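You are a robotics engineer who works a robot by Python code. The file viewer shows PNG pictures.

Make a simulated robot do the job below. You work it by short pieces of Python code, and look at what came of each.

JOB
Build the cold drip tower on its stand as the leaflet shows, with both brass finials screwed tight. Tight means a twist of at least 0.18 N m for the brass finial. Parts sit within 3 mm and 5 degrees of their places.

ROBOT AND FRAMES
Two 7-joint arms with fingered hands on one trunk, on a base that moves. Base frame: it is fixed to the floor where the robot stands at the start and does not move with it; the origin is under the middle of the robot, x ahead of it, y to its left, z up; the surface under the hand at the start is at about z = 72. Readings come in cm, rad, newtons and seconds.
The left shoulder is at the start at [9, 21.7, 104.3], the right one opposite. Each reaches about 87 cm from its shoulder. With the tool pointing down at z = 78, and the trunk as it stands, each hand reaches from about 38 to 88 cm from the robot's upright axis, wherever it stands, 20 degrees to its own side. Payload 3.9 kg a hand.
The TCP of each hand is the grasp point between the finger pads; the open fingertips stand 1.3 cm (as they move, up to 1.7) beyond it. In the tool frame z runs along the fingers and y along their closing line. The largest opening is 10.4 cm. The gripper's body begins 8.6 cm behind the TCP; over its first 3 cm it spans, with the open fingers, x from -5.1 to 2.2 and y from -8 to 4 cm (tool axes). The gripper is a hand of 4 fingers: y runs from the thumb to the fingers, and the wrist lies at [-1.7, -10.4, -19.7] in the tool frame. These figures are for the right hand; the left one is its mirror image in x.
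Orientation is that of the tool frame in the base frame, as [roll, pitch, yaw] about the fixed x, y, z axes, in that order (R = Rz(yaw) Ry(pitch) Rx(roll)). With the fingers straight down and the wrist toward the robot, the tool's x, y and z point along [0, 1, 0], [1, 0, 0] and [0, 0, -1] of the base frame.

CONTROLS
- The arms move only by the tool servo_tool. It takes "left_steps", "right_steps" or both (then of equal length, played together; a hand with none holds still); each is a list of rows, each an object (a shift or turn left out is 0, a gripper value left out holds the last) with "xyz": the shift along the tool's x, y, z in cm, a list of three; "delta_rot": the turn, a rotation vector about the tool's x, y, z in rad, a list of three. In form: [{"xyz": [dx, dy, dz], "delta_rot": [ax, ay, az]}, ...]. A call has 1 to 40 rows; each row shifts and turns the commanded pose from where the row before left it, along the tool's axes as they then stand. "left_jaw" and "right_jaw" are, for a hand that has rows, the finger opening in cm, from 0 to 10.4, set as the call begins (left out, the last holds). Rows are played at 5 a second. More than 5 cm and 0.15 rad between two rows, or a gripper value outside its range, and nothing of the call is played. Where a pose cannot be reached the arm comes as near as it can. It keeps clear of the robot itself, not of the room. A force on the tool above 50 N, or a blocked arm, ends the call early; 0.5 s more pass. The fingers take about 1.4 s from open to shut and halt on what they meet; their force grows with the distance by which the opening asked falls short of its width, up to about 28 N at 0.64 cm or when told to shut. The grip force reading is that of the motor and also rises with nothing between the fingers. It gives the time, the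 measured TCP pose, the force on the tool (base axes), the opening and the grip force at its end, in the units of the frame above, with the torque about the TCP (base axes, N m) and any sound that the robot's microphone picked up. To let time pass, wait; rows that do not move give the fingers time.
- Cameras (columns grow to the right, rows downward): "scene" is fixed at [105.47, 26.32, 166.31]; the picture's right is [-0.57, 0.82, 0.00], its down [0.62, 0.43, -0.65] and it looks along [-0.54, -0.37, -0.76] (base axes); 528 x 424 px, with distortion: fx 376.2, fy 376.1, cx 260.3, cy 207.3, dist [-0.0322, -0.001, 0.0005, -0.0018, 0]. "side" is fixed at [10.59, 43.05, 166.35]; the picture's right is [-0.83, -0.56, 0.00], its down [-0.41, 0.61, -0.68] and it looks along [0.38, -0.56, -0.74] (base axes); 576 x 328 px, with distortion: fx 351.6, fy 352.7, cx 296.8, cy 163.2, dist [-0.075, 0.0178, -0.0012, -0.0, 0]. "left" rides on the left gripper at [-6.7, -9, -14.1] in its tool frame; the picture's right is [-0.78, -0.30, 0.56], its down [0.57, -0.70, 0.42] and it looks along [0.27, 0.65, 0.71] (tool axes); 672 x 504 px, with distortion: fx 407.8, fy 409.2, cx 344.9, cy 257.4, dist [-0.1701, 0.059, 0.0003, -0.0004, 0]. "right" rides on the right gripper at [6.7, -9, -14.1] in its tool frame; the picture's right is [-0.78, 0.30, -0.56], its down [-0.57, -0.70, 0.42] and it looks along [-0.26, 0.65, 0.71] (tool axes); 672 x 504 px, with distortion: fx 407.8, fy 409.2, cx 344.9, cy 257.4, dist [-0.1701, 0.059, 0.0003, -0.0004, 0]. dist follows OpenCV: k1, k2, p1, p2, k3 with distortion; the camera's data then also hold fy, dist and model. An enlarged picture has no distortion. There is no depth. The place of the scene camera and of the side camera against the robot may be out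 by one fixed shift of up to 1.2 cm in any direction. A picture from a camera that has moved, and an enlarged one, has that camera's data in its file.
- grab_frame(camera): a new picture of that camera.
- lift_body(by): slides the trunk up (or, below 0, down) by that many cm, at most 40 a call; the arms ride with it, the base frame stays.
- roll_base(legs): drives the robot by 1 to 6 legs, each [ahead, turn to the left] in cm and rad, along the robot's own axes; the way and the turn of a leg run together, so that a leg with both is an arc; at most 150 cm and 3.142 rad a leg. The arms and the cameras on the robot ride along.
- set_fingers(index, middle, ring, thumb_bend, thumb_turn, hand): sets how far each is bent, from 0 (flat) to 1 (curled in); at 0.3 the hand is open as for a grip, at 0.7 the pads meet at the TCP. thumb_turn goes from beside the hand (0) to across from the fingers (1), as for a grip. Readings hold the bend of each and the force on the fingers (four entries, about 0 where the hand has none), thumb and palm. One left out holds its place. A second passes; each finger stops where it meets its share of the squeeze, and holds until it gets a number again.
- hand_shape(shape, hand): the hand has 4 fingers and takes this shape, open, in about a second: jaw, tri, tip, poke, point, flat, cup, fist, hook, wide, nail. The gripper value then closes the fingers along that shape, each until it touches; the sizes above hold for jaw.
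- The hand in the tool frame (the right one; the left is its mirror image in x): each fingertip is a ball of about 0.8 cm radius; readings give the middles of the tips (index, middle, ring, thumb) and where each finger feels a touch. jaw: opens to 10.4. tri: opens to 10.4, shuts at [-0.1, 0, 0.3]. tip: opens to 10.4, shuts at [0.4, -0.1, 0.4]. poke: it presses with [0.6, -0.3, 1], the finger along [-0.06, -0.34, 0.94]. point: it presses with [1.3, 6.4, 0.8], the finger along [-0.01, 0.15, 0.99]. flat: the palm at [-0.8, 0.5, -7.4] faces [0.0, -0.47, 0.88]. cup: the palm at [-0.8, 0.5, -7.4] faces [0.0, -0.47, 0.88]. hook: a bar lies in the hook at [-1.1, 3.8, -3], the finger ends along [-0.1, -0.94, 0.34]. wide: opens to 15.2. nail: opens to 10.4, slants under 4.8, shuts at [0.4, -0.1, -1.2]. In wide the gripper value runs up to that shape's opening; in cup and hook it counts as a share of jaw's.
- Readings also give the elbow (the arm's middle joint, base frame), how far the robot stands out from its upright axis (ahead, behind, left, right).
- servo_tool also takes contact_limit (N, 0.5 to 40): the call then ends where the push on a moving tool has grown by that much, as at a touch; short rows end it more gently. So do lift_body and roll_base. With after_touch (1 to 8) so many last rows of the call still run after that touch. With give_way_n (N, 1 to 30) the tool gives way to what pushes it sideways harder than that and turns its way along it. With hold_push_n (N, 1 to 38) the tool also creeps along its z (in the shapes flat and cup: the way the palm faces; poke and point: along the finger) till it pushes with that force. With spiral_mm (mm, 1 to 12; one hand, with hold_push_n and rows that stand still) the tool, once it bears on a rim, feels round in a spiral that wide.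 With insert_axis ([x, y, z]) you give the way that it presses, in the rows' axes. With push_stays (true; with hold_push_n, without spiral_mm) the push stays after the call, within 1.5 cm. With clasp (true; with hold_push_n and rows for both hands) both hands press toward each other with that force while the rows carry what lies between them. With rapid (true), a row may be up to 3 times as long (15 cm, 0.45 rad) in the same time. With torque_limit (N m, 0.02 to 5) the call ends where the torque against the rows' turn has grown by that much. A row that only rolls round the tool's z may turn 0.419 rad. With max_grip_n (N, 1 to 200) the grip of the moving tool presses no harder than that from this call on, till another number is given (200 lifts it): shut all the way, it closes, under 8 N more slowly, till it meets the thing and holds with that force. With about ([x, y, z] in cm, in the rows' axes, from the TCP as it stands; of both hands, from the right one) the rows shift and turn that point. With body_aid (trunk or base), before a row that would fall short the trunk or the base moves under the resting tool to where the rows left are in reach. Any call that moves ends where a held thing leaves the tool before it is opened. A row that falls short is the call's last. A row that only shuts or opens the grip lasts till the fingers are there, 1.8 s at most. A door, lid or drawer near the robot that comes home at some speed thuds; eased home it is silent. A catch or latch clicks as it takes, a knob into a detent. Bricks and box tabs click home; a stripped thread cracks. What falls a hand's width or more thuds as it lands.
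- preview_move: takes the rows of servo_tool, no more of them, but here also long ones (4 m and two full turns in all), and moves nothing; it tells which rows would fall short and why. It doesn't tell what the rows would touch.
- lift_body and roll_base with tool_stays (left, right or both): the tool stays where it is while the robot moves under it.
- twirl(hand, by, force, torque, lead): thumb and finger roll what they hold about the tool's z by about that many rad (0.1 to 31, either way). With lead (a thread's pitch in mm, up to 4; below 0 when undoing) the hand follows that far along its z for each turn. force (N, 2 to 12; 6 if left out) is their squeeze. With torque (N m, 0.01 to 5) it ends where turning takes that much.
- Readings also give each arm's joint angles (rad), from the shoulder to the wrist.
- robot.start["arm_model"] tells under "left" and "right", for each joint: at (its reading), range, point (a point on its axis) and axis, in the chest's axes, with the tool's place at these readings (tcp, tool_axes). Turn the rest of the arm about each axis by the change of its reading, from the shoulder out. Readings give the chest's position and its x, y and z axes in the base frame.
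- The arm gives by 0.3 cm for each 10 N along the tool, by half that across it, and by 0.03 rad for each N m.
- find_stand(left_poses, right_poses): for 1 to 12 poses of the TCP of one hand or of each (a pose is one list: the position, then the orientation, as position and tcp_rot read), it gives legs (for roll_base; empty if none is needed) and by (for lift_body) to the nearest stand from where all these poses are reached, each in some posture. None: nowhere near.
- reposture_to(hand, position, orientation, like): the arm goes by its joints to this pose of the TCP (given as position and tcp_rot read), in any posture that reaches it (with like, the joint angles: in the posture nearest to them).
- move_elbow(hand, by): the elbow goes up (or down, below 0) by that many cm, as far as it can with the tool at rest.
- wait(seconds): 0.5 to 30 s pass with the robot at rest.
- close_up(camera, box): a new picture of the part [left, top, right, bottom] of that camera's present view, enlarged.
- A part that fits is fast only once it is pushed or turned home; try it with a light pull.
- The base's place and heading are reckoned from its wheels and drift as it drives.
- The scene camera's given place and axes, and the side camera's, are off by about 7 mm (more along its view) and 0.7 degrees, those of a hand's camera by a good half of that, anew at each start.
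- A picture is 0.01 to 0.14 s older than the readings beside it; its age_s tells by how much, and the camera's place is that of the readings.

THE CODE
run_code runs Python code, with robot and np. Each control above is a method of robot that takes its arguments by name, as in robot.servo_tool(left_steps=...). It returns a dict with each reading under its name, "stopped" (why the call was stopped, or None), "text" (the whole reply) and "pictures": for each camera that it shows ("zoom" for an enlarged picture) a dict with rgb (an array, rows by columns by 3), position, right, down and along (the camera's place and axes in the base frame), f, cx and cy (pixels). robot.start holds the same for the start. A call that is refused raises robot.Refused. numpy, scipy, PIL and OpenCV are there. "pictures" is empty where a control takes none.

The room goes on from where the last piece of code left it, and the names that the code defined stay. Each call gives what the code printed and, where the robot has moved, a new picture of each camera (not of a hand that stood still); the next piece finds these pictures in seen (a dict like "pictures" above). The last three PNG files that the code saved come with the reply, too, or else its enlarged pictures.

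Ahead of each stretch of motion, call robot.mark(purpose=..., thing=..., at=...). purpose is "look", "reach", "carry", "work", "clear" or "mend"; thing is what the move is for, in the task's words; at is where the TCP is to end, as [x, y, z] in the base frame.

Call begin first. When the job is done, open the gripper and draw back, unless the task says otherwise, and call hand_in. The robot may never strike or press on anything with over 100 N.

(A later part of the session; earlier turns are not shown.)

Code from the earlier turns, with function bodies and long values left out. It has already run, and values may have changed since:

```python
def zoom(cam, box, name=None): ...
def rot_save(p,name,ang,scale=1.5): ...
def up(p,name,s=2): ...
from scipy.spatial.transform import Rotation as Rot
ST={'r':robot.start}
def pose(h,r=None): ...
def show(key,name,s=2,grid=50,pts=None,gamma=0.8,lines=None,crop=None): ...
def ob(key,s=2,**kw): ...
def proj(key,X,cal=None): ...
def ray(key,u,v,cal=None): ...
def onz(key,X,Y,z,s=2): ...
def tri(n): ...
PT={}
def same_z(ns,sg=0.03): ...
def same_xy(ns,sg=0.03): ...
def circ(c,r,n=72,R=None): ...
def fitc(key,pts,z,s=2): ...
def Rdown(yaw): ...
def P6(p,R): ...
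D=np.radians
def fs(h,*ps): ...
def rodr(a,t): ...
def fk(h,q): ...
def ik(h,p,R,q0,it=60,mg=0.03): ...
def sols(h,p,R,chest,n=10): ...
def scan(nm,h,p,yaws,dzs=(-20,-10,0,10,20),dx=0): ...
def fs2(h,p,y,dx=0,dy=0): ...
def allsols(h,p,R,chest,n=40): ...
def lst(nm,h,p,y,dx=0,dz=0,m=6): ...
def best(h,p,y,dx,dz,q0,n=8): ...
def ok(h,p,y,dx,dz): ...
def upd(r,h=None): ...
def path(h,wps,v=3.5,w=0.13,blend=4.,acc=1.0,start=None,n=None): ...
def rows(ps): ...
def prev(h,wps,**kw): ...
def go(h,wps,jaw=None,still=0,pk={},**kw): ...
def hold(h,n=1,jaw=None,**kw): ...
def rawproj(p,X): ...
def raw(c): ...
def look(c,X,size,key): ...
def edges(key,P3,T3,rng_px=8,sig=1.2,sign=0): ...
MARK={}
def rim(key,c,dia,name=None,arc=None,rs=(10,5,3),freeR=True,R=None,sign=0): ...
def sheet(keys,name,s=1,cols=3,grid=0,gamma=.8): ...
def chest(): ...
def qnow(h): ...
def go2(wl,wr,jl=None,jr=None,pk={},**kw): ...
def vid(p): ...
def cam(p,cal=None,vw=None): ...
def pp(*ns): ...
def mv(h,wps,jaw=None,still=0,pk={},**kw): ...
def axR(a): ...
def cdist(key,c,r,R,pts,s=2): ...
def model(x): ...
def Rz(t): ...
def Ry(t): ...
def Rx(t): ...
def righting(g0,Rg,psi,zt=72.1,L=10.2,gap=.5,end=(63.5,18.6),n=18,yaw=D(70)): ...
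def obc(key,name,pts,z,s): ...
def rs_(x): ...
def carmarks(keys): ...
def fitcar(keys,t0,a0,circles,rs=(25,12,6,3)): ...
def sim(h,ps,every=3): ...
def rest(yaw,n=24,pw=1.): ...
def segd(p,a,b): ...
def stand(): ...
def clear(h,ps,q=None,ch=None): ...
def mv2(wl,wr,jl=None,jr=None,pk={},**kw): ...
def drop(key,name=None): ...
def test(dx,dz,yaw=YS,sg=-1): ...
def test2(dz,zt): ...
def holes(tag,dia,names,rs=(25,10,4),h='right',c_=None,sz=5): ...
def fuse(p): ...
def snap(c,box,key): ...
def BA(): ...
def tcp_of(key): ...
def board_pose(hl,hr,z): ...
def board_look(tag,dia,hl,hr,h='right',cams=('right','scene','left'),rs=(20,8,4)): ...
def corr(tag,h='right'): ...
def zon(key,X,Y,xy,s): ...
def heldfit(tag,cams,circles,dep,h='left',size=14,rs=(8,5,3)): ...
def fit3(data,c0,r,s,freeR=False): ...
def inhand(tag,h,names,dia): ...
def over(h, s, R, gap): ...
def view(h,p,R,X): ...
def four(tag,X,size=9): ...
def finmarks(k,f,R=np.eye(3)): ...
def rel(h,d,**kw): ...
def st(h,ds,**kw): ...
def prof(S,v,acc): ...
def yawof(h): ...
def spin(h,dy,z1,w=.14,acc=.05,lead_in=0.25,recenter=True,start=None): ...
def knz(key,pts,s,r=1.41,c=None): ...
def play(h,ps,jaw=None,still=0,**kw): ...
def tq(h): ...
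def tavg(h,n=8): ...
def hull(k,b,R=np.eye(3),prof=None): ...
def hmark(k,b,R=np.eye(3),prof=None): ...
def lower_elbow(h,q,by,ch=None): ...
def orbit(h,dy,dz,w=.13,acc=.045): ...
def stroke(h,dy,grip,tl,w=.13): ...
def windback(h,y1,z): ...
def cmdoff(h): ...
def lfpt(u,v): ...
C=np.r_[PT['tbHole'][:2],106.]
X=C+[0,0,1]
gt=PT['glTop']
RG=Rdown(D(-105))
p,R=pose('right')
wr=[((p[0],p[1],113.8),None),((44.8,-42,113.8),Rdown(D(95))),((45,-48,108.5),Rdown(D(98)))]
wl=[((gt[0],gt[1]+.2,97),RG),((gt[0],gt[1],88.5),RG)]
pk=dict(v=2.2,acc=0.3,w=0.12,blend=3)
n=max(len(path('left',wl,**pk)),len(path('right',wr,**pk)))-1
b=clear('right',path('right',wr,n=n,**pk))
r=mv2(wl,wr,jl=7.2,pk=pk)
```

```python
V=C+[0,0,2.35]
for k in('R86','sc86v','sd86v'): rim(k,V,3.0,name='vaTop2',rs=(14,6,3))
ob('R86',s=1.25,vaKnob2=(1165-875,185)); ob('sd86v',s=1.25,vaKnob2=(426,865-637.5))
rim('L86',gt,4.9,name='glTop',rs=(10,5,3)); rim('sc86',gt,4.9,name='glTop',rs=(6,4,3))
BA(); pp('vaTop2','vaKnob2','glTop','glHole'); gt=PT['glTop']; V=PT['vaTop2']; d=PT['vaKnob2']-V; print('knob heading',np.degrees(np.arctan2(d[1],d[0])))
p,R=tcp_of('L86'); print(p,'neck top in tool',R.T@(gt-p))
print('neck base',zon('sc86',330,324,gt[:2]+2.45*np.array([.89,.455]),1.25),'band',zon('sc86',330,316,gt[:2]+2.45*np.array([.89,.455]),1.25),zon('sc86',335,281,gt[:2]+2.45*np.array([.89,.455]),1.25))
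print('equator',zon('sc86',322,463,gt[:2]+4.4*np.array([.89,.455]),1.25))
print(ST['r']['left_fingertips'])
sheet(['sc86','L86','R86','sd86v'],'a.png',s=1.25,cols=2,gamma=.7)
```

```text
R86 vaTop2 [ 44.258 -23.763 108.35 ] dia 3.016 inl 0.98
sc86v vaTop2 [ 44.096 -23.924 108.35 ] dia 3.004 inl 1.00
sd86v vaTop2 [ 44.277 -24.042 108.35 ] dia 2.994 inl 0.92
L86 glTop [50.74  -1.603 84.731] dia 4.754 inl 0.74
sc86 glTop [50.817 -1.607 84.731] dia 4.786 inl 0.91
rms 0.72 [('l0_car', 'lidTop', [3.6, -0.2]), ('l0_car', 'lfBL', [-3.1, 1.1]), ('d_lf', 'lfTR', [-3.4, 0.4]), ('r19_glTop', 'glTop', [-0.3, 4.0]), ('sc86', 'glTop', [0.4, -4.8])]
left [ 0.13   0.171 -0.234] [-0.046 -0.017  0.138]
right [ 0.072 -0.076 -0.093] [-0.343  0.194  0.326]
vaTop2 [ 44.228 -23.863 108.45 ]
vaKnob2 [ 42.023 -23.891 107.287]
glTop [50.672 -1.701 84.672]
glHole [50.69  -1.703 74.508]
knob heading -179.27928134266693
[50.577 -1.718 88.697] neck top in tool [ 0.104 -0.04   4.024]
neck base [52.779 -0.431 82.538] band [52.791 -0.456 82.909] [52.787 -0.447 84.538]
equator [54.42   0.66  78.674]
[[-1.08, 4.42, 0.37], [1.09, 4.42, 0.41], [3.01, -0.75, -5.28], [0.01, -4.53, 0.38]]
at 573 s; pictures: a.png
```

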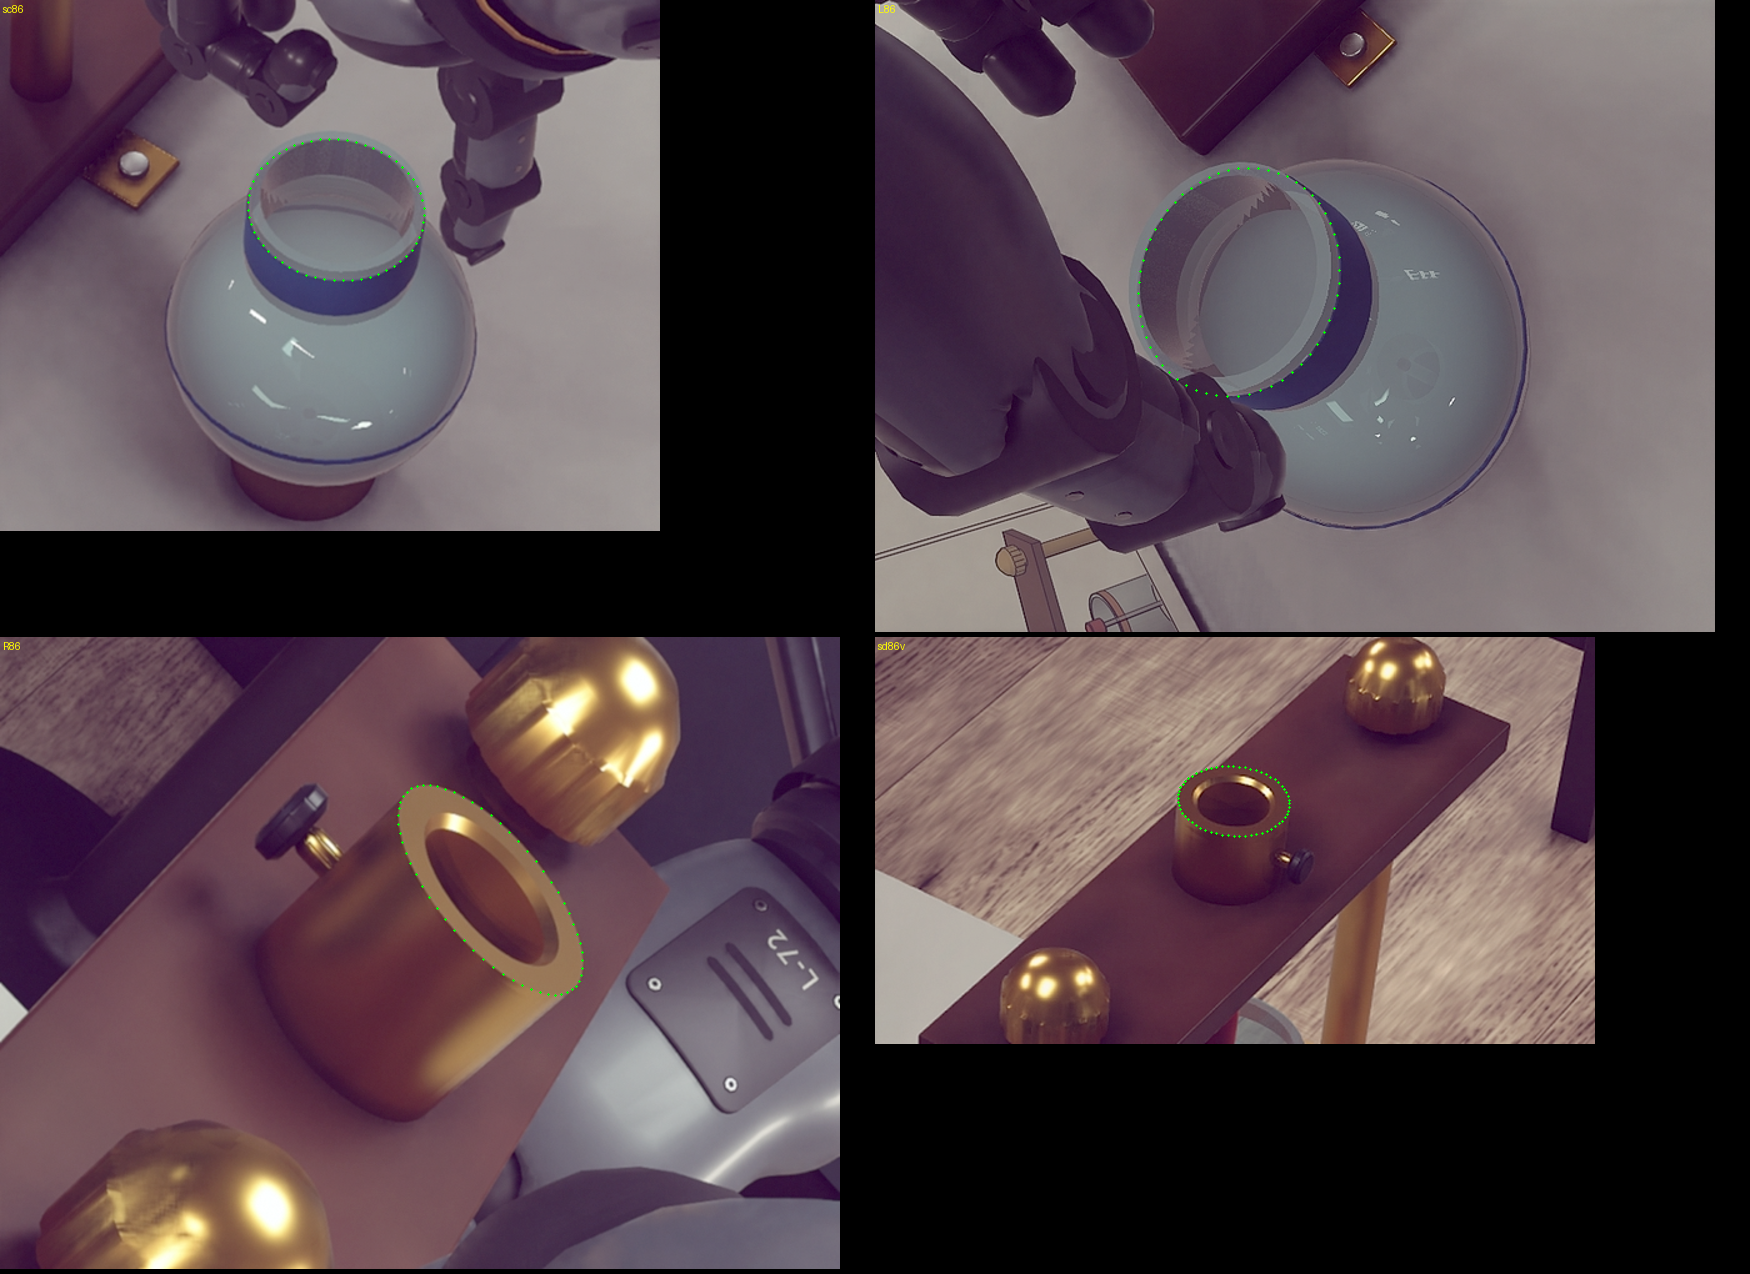

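```python
drop('L86','glTop'); drop('sc86','glTop')
obc('L86','glTop',[(1130-875,280),(1152-875,213),(1195-875,173),(1240-875,162),(1290-875,178),(1332-875,262),(1318-875,325),(1280-875,372),(1140-875,337)],84.72,1.25)
obc('sc86','glTop',[(335,131),(285,144),(249,195),(272,253),(340,277),(400,254),(425,205),(395,150)],84.72,1.25)
BA(); pp('vaTop2','glTop','glHole'); gt=PT['glTop']; V=PT['vaTop2']
p,R=tcp_of('L86'); print(p,'neck top in tool',R.T@(gt-p))
look('side',V+[-1.2,0,-1],4,'sd87'); look('right',V+[-1.2,0,-1],4,'R87'); look('scene',V+[-1.2,0,-1],4,'sc87')
for k in('sd87','R87','sc87'):
    c,_=rim(k,V,3.0,rs=(12,5,3)); a=D(177.4); u=np.array([np.cos(a),np.sin(a),0]); Rk=np.c_[np.cross([0,0,1],u),[0,0,1],u]
    MARK[k]+=[proj(k,circ(c+[0,0,-1.2]+u*s_,.5,24,Rk)) for s_ in(2.05,2.35)]
sheet(['sd87','R87','sc87'],'a.png',s=1.25,cols=2,gamma=.6)
```

```text
L86 glTop [50.737 -1.909 84.72 ] 4.855 0.03
sc86 glTop [50.647 -1.729 84.72 ] 4.877 0.082
rms 0.67 [('s_board', 'glTop', [-0.1, -3.3]), ('l0_car', 'lidTop', [3.6, -0.1]), ('l0_car', 'lfBL', [-3.1, 1.1]), ('d_lf', 'lfTR', [-3.5, 0.5])]
left [ 0.157  0.172 -0.227] [-0.05  -0.023  0.123]
right [ 0.066 -0.067 -0.088] [-0.338  0.194  0.315]
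vaTop2 [ 44.224 -23.877 108.44 ]
glTop [50.645 -1.732 84.719]
glHole [50.682 -1.721 74.503]
[50.536 -1.618 88.621] neck top in tool [0.153 0.085 3.901]
sd87 None [ 44.222 -23.911 108.44 ] dia 2.987 inl 0.89
R87 None [ 44.233 -23.87  108.44 ] dia 3.002 inl 0.99
sc87 None [ 44.235 -23.846 108.44 ] dia 2.998 inl 1.00
at 573 s; pictures: a.png
```

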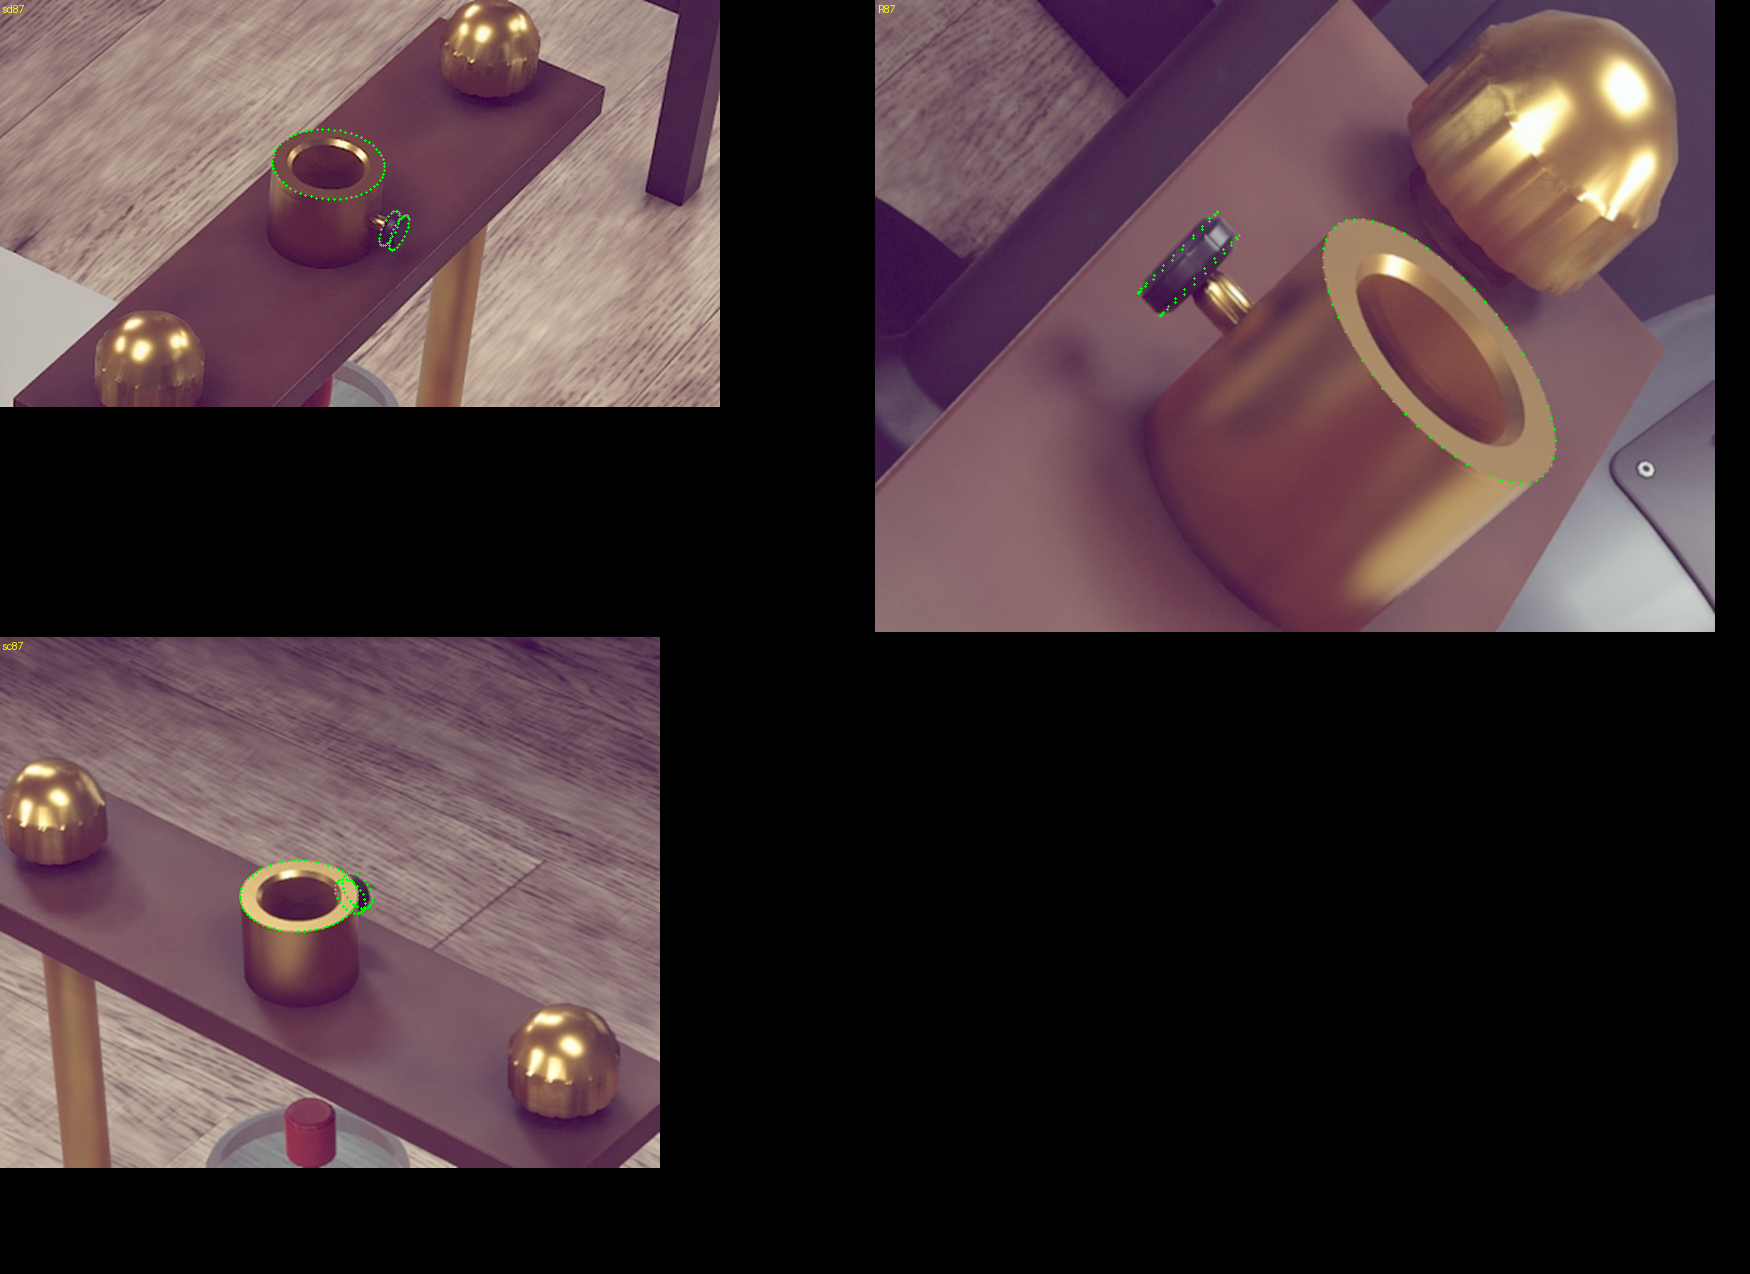

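```python
p,R=pose('left'); r=rel('left',R@np.array([0.05,0.06,4.72]),pk=dict(v=1.0,acc=.3),contact_limit=2.5)
if not r['stopped']:
    r=hold('left',7,jaw=0,max_grip_n=16)
look('left',gt-[0,0,2],13,'L88'); look('scene',gt-[0,0,5],16,'sc88')
GP=[(0,2.44),(-2.2,2.45),(-6.03,4.42)]
for k in('L88','sc88'): MARK[k]=[proj(k,circ(gt+[0,0,z],r_,48)) for z,r_ in GP]
sheet(['sc88','L88'],'a.png',s=1.25,cols=2,gamma=.7)
```

```text
left t 575.4 p [50.47, -1.8, 83.72] rpy [3.142, 0.004, -0.263] F [0.6, -0.3, 0.1] T [-0.03, -0.02, 0.02] open 7.37 gf 0.1 ff [0.0, 0.0, 0.0, 0.1, 0.0, 0.0] q [1.04, 0.53, -1.63, 1.38, 1.89, -0.61, -1.14] chest [4.36, -0.02, 137.19]
extra {"left joints allow a turn about the tool's z of": [1.396, -0.175]}
left t 578.3 p [50.45, -1.81, 83.67] rpy [3.14, 0.004, -0.263] F [-0.9, 0.4, 0.1] T [-0.03, 0.0, 0.0] open 3.76 gf 16.1 ff [7.9, 9.0, 0.0, 0.0, 16.4, 0.0] q [1.04, 0.52, -1.63, 1.38, 1.89, -0.61, -1.14] chest [4.37, -0.03, 137.19]
extra {'left_mean force': [0.05, -0.08, 0.08], 'left_touch': [[-0.72, 1.9, 0.4], [0.9, 1.99, 0.35], None, [-0.05, -2.68, 0.31]], 'right_mean force': [0.05, -0.06, 0.06], "left joints allow a turn about the tool's z of": [1.396, -0.175]}
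at 578 s; pictures: scene, left, side, a.png
```

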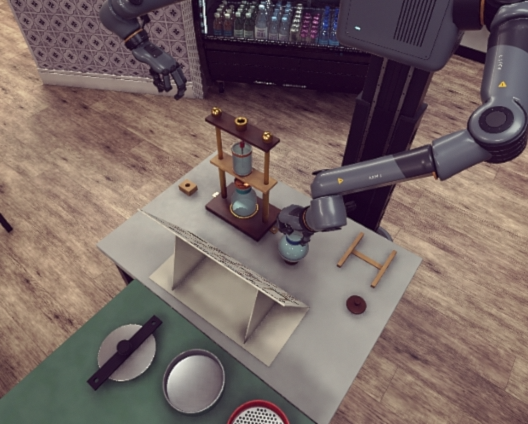

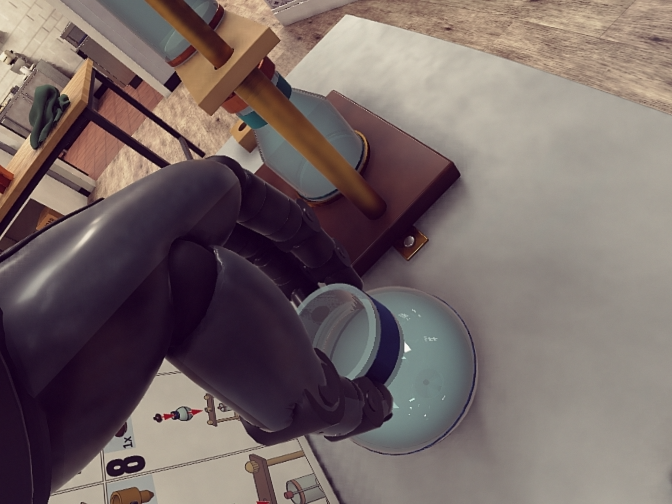

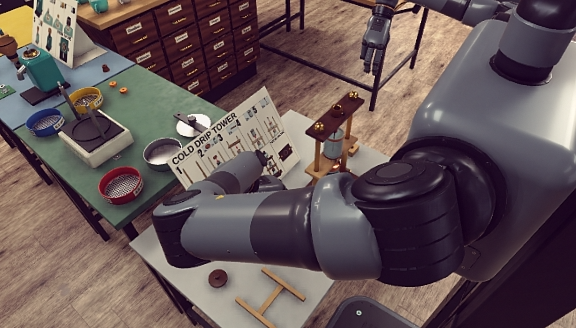

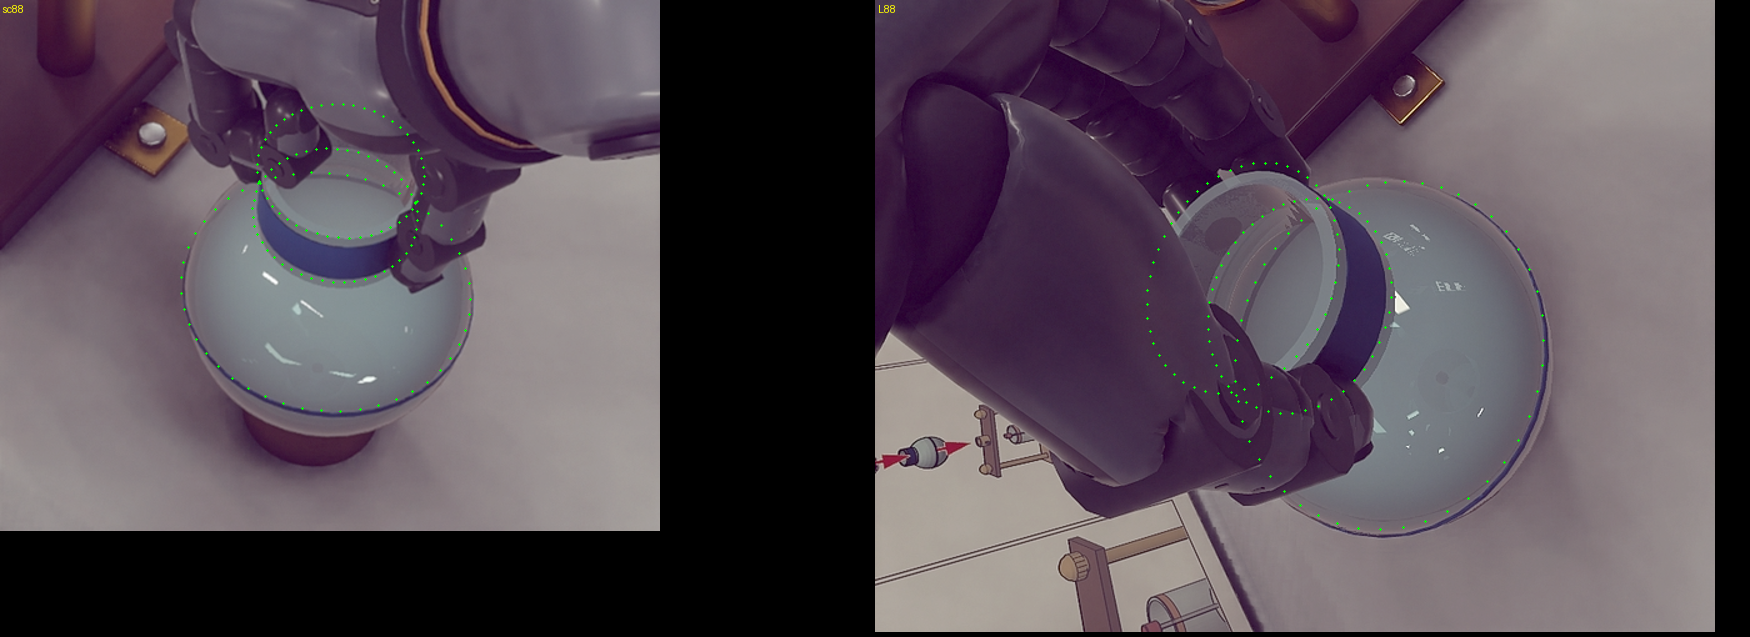

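```python
robot.mark(purpose='carry',thing='glass globe',at=[44.2,-23.9,117.6])
r=rel('left',(0,0,5.5),pk=dict(v=.8,acc=.15))
p,R=pose('left'); g=p+[0.1,0.15,1.0]
look('left',g-[0,0,2],13,'L89'); look('scene',g-[0,0,8],20,'sc89')
p,R=tcp_of('L89')
for k in('L89','sc89'): MARK[k]=[proj(k,circ(p+R@[.1,-.15,-1.0-z],r_,48)) for z,r_ in GP]
sheet(['sc89','L89'],'a.png',s=1.25,cols=2,gamma=.7)
```

```text
left t 580.9 p [50.48, -1.72, 89.32] rpy [3.142, 0.004, -0.263] F [0.8, 0.7, -0.8] T [-0.01, 0.02, 0.01] open 3.76 gf 15.9 ff [7.9, 8.9, 0.0, 0.0, 16.2, 0.1] q [1.16, 0.64, -1.66, 1.58, 1.88, -0.6, -1.0] chest [4.43, -0.05, 137.06]
extra {'left_touch': [[-0.68, 1.91, 0.39], [0.94, 2.01, 0.36], None, [-0.01, -2.72, 0.28]], "left joints allow a turn about the tool's z of": [2.618, -0.175]}
at 581 s; pictures: scene, left, side, a.png
```

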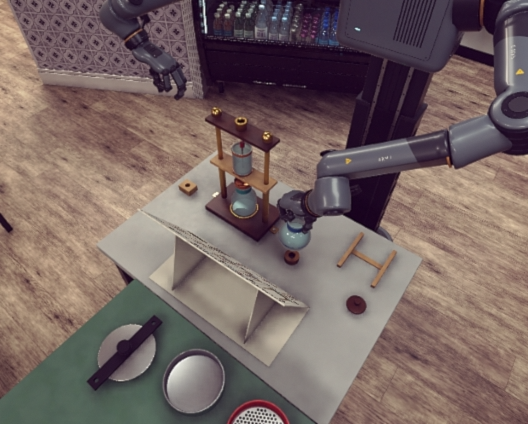

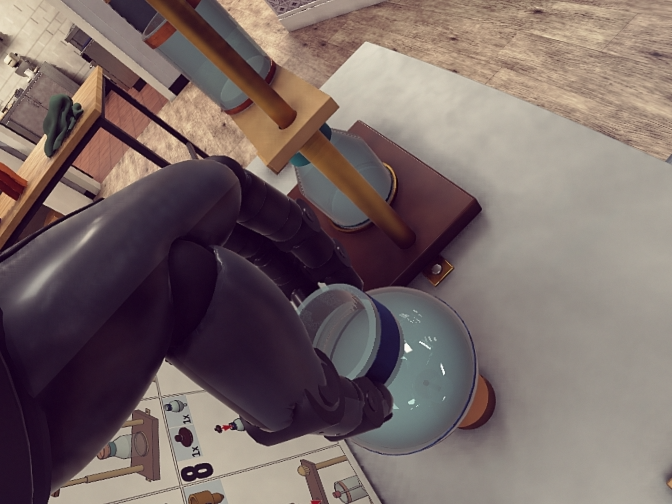

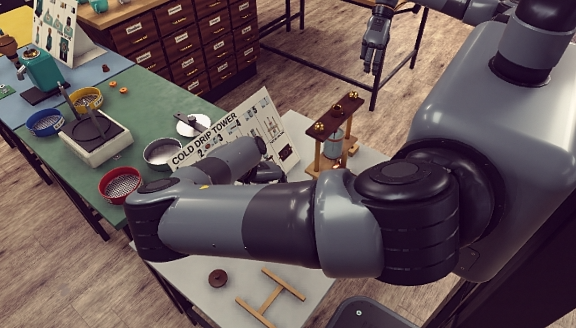

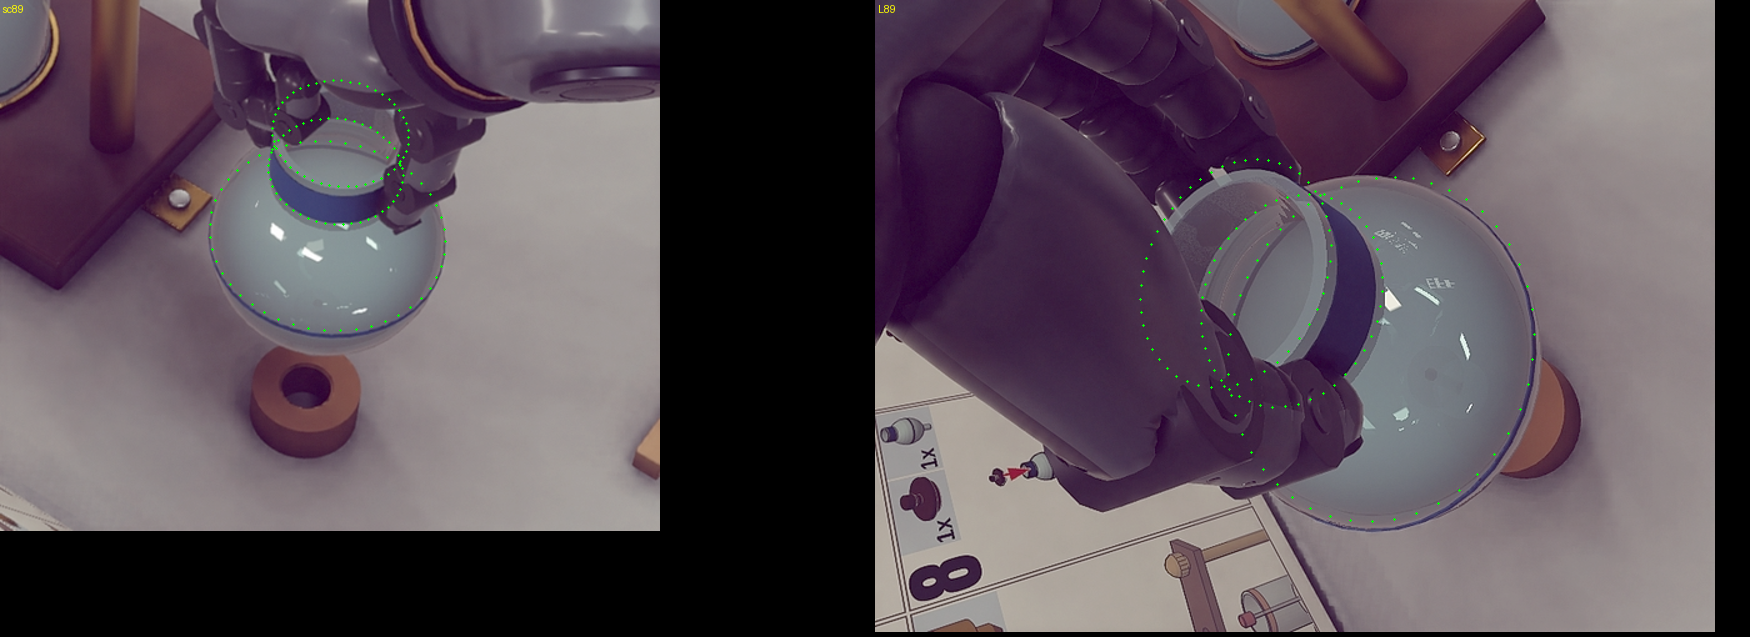

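```python
GO=np.array([.1,-.35,0]); RG=Rdown(D(-105)); pg=np.r_[V[:2],121.6]-RG@GO
wp=[((51,-2,124),RG),((pg[0]+.8,pg[1]+3,124),RG),(pg,RG)]
pk=dict(v=2.6,acc=0.3,w=0.12,blend=5); ps=path('left',wp,**pk); a=clear('left',ps); print(len(ps),np.round(a[::2,:3],1).tolist())
r=mv('left',wp,pk=pk)
X=V+[0,0,6]
look('left',pose('left')[0]-[0,0,1],13,'L90'); look('scene',X,18,'sc90'); look('side',X,18,'sd90'); look('right',V+[0,0,2.5],9,'R90')
p,R=tcp_of('L90'); print(p+R@GO-V)
GP=[(0,2.44),(-2.2,2.45),(-6.1,4.42),(-10.3,.9),(-12.3,.9)]
for k in('L90','sc90','sd90','R90'): MARK[k]=[proj(k,circ(p+R@(GO+[0,0,-1.0-z]),r_,48)) for z,r_ in GP]+[proj(k,circ(V,1.5,40))]
sheet(['sc90','L90','R90','sd90'],'a.png',s=1.25,cols=2,gamma=.7)
```

```text
min link-axis to post 21.4 max err 0.02 min|q6| 0.6 max q step 0.07 end q [ 1.84  0.41 -1.43  1.7   2.02 -0.77 -0.29] elbow [ 41.  19. 147.]
32 [[50.5, -1.7, 89.5], [50.5, -1.7, 90.8], [50.5, -1.8, 93.3], [50.6, -1.8, 97.0], [50.7, -1.8, 101.9], [50.7, -1.9, 107.1], [50.8, -1.9, 112.2], [50.9, -1.9, 117.4], [50.8, -2.6, 121.9], [49.8, -5.6, 123.9], [48.3, -10.5, 124.0], [46.7, -15.4, 124.0], [45.4, -19.5, 124.0], [44.6, -22.2, 123.2], [44.2, -23.6, 122.0], [44.0, -24.2, 121.6]]
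left t 587.4 p [44.08, -24.25, 121.73] rpy [3.138, -0.001, -0.265] F [-0.2, -0.5, -1.7] T [0.03, -0.01, -0.03] open 3.76 gf 15.5 ff [7.9, 8.7, 0.1, 0.0, 16.0, 0.0] q [1.85, 0.41, -1.44, 1.7, 2.04, -0.76, -0.3] chest [4.44, 0.0, 137.28]
extra {'left_touch': [[-0.75, 1.85, 0.38], [0.92, 2.05, 0.45], None, [-0.01, -2.72, 0.34]], "left joints allow a turn about the tool's z of": [1.222, -0.349]}
[ 0.13  -0.049 13.283]
at 587 s; pictures: scene, left, side, a.png
```

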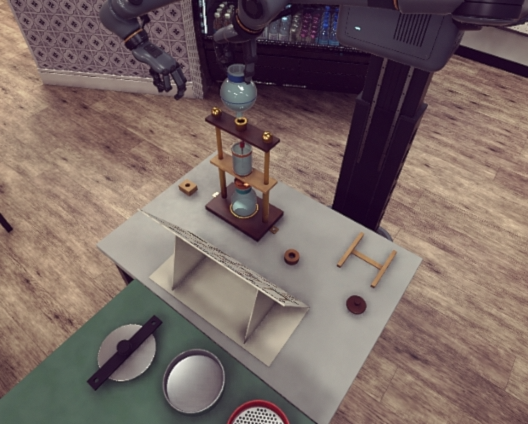

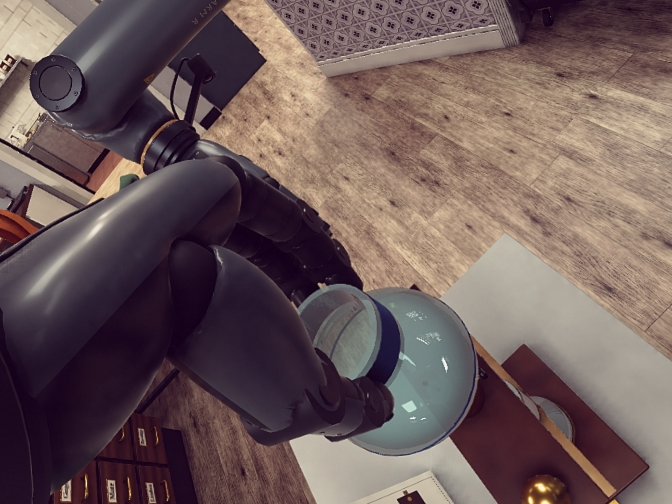

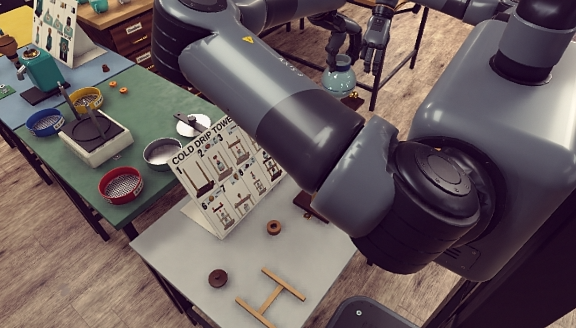

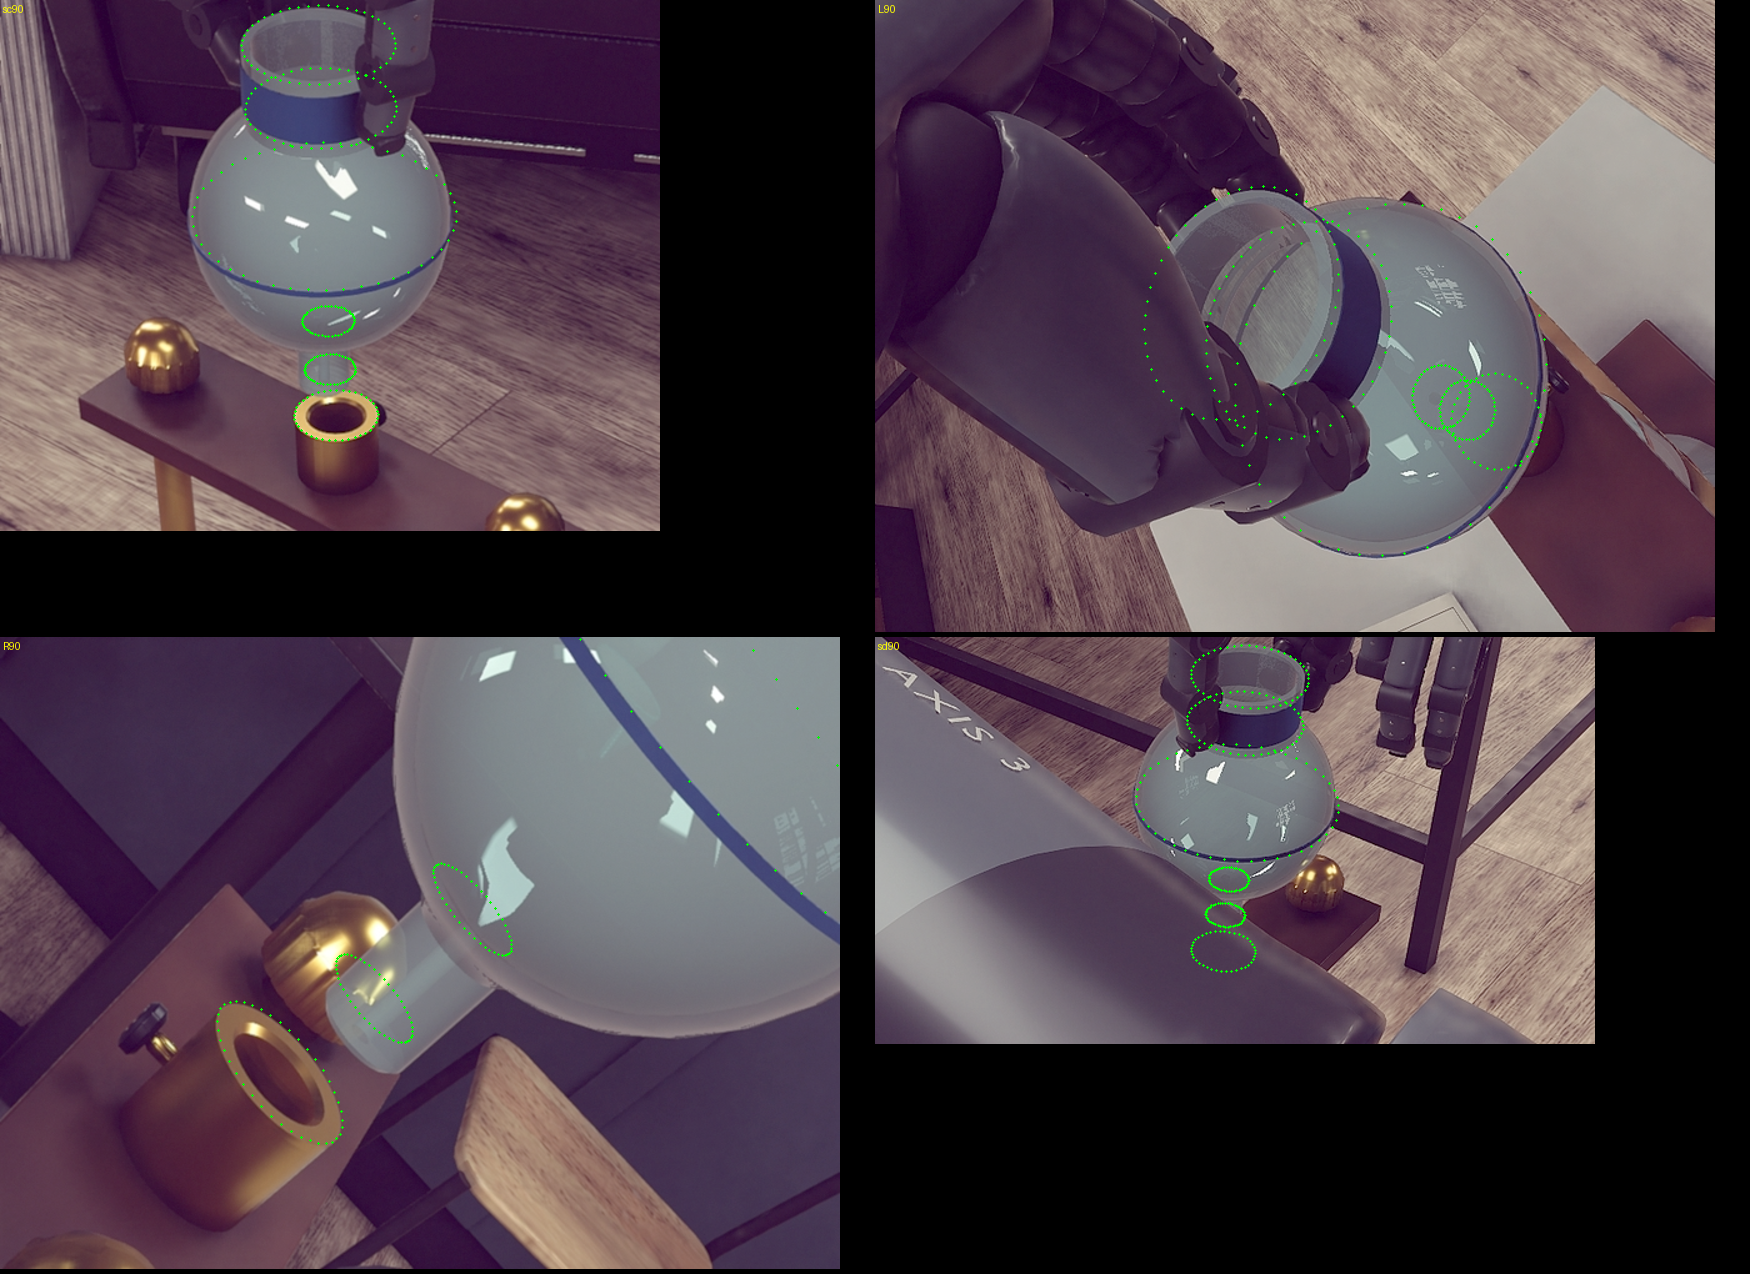

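```python
look('scene',V+[0,0,2],4,'sc91'); look('right',V+[0,0,1.8],5.5,'R91'); look('right',V+[0,0,8],20,'R91b'); look('scene',V+[0,0,10],12,'sc91b')
rim('sc91',V,3.0,name='vaTop2',rs=(8,4,3)); rim('R91',V,3.0,name='vaTop2',rs=(12,5,3))
for k in('sc91','R91','R91b','sc91b'): MARK.setdefault(k,[]).append(proj(k,np.array([V+[0,0,z] for z in np.arange(0,15.1,.5)])))
sheet(['sc91','R91','sc91b','R91b'],'a.png',s=1.25,cols=2,gamma=.7)
```

```text
sc91 vaTop2 [ 44.255 -23.838 108.44 ] dia 2.999 inl 0.97
R91 vaTop2 [ 44.226 -23.99  108.44 ] dia 2.995 inl 0.99
at 587 s; pictures: a.png
```

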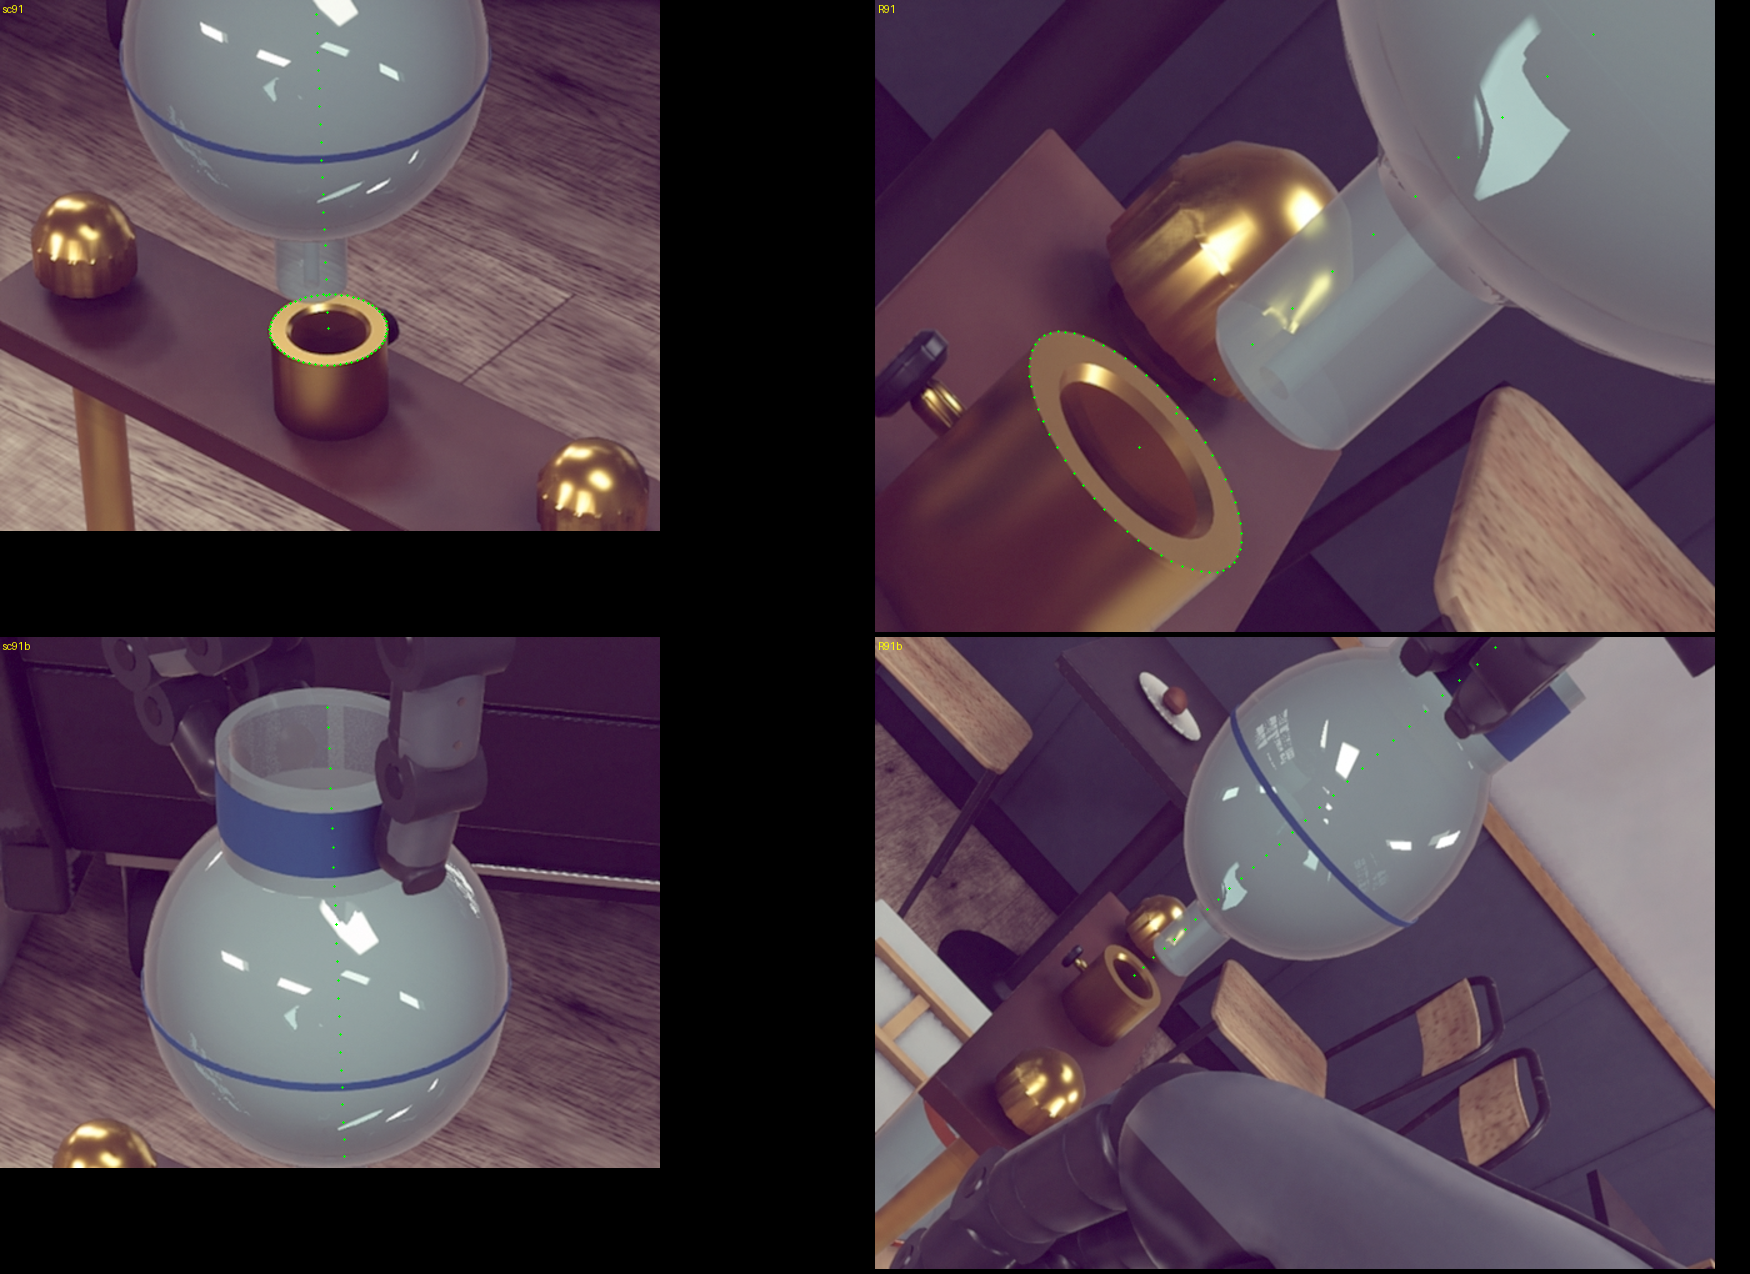

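```python
p,R=pose('left'); Rn=Rot.from_rotvec([0.0133,0.0133,0]).as_matrix()@R
r=mv('left',[(p+[-0.22,0.03,-1.05],Rn)],pk=dict(v=.4,acc=.2),contact_limit=2.5)
look('scene',V+[0,0,2],4,'sc92'); look('right',V+[0,0,1.2],5.5,'R92'); look('right',V+[0,0,8],20,'R92b'); look('scene',V+[0,0,9],12,'sc92b')
for k in('sc92','R92','R92b','sc92b'): MARK.setdefault(k,[]).append(proj(k,np.array([V+[0,0,z] for z in np.arange(0,15.1,.5)])))
rim('sc92',V,3.0,rs=(8,4,3)); rim('R92',V,3.0,rs=(12,5,3))
sheet(['sc92','R92','sc92b','R92b'],'a.png',s=1.25,cols=2,gamma=.7)
```

```text
left t 588.7 p [44.01, -24.24, 120.6] rpy [-3.136, 0.014, -0.26] F [0.3, -0.4, -1.4] T [0.01, 0.03, -0.04] open 3.76 gf 15.8 ff [8.1, 8.8, 0.1, 0.0, 16.0, 0.0] q [1.84, 0.4, -1.46, 1.69, 2.03, -0.76, -0.3] chest [4.44, 0.0, 137.27]
extra {'left_touch': [[-0.65, 1.93, 0.46], [0.97, 1.98, 0.4], None, [-0.02, -2.69, 0.31]], "left joints allow a turn about the tool's z of": [1.222, -0.349]}
sc92 None [ 44.252 -23.84  108.44 ] dia 3.002 inl 0.97
R92 None [ 44.224 -23.995 108.44 ] dia 2.993 inl 0.93
at 589 s; pictures: scene, left, side, a.png
```

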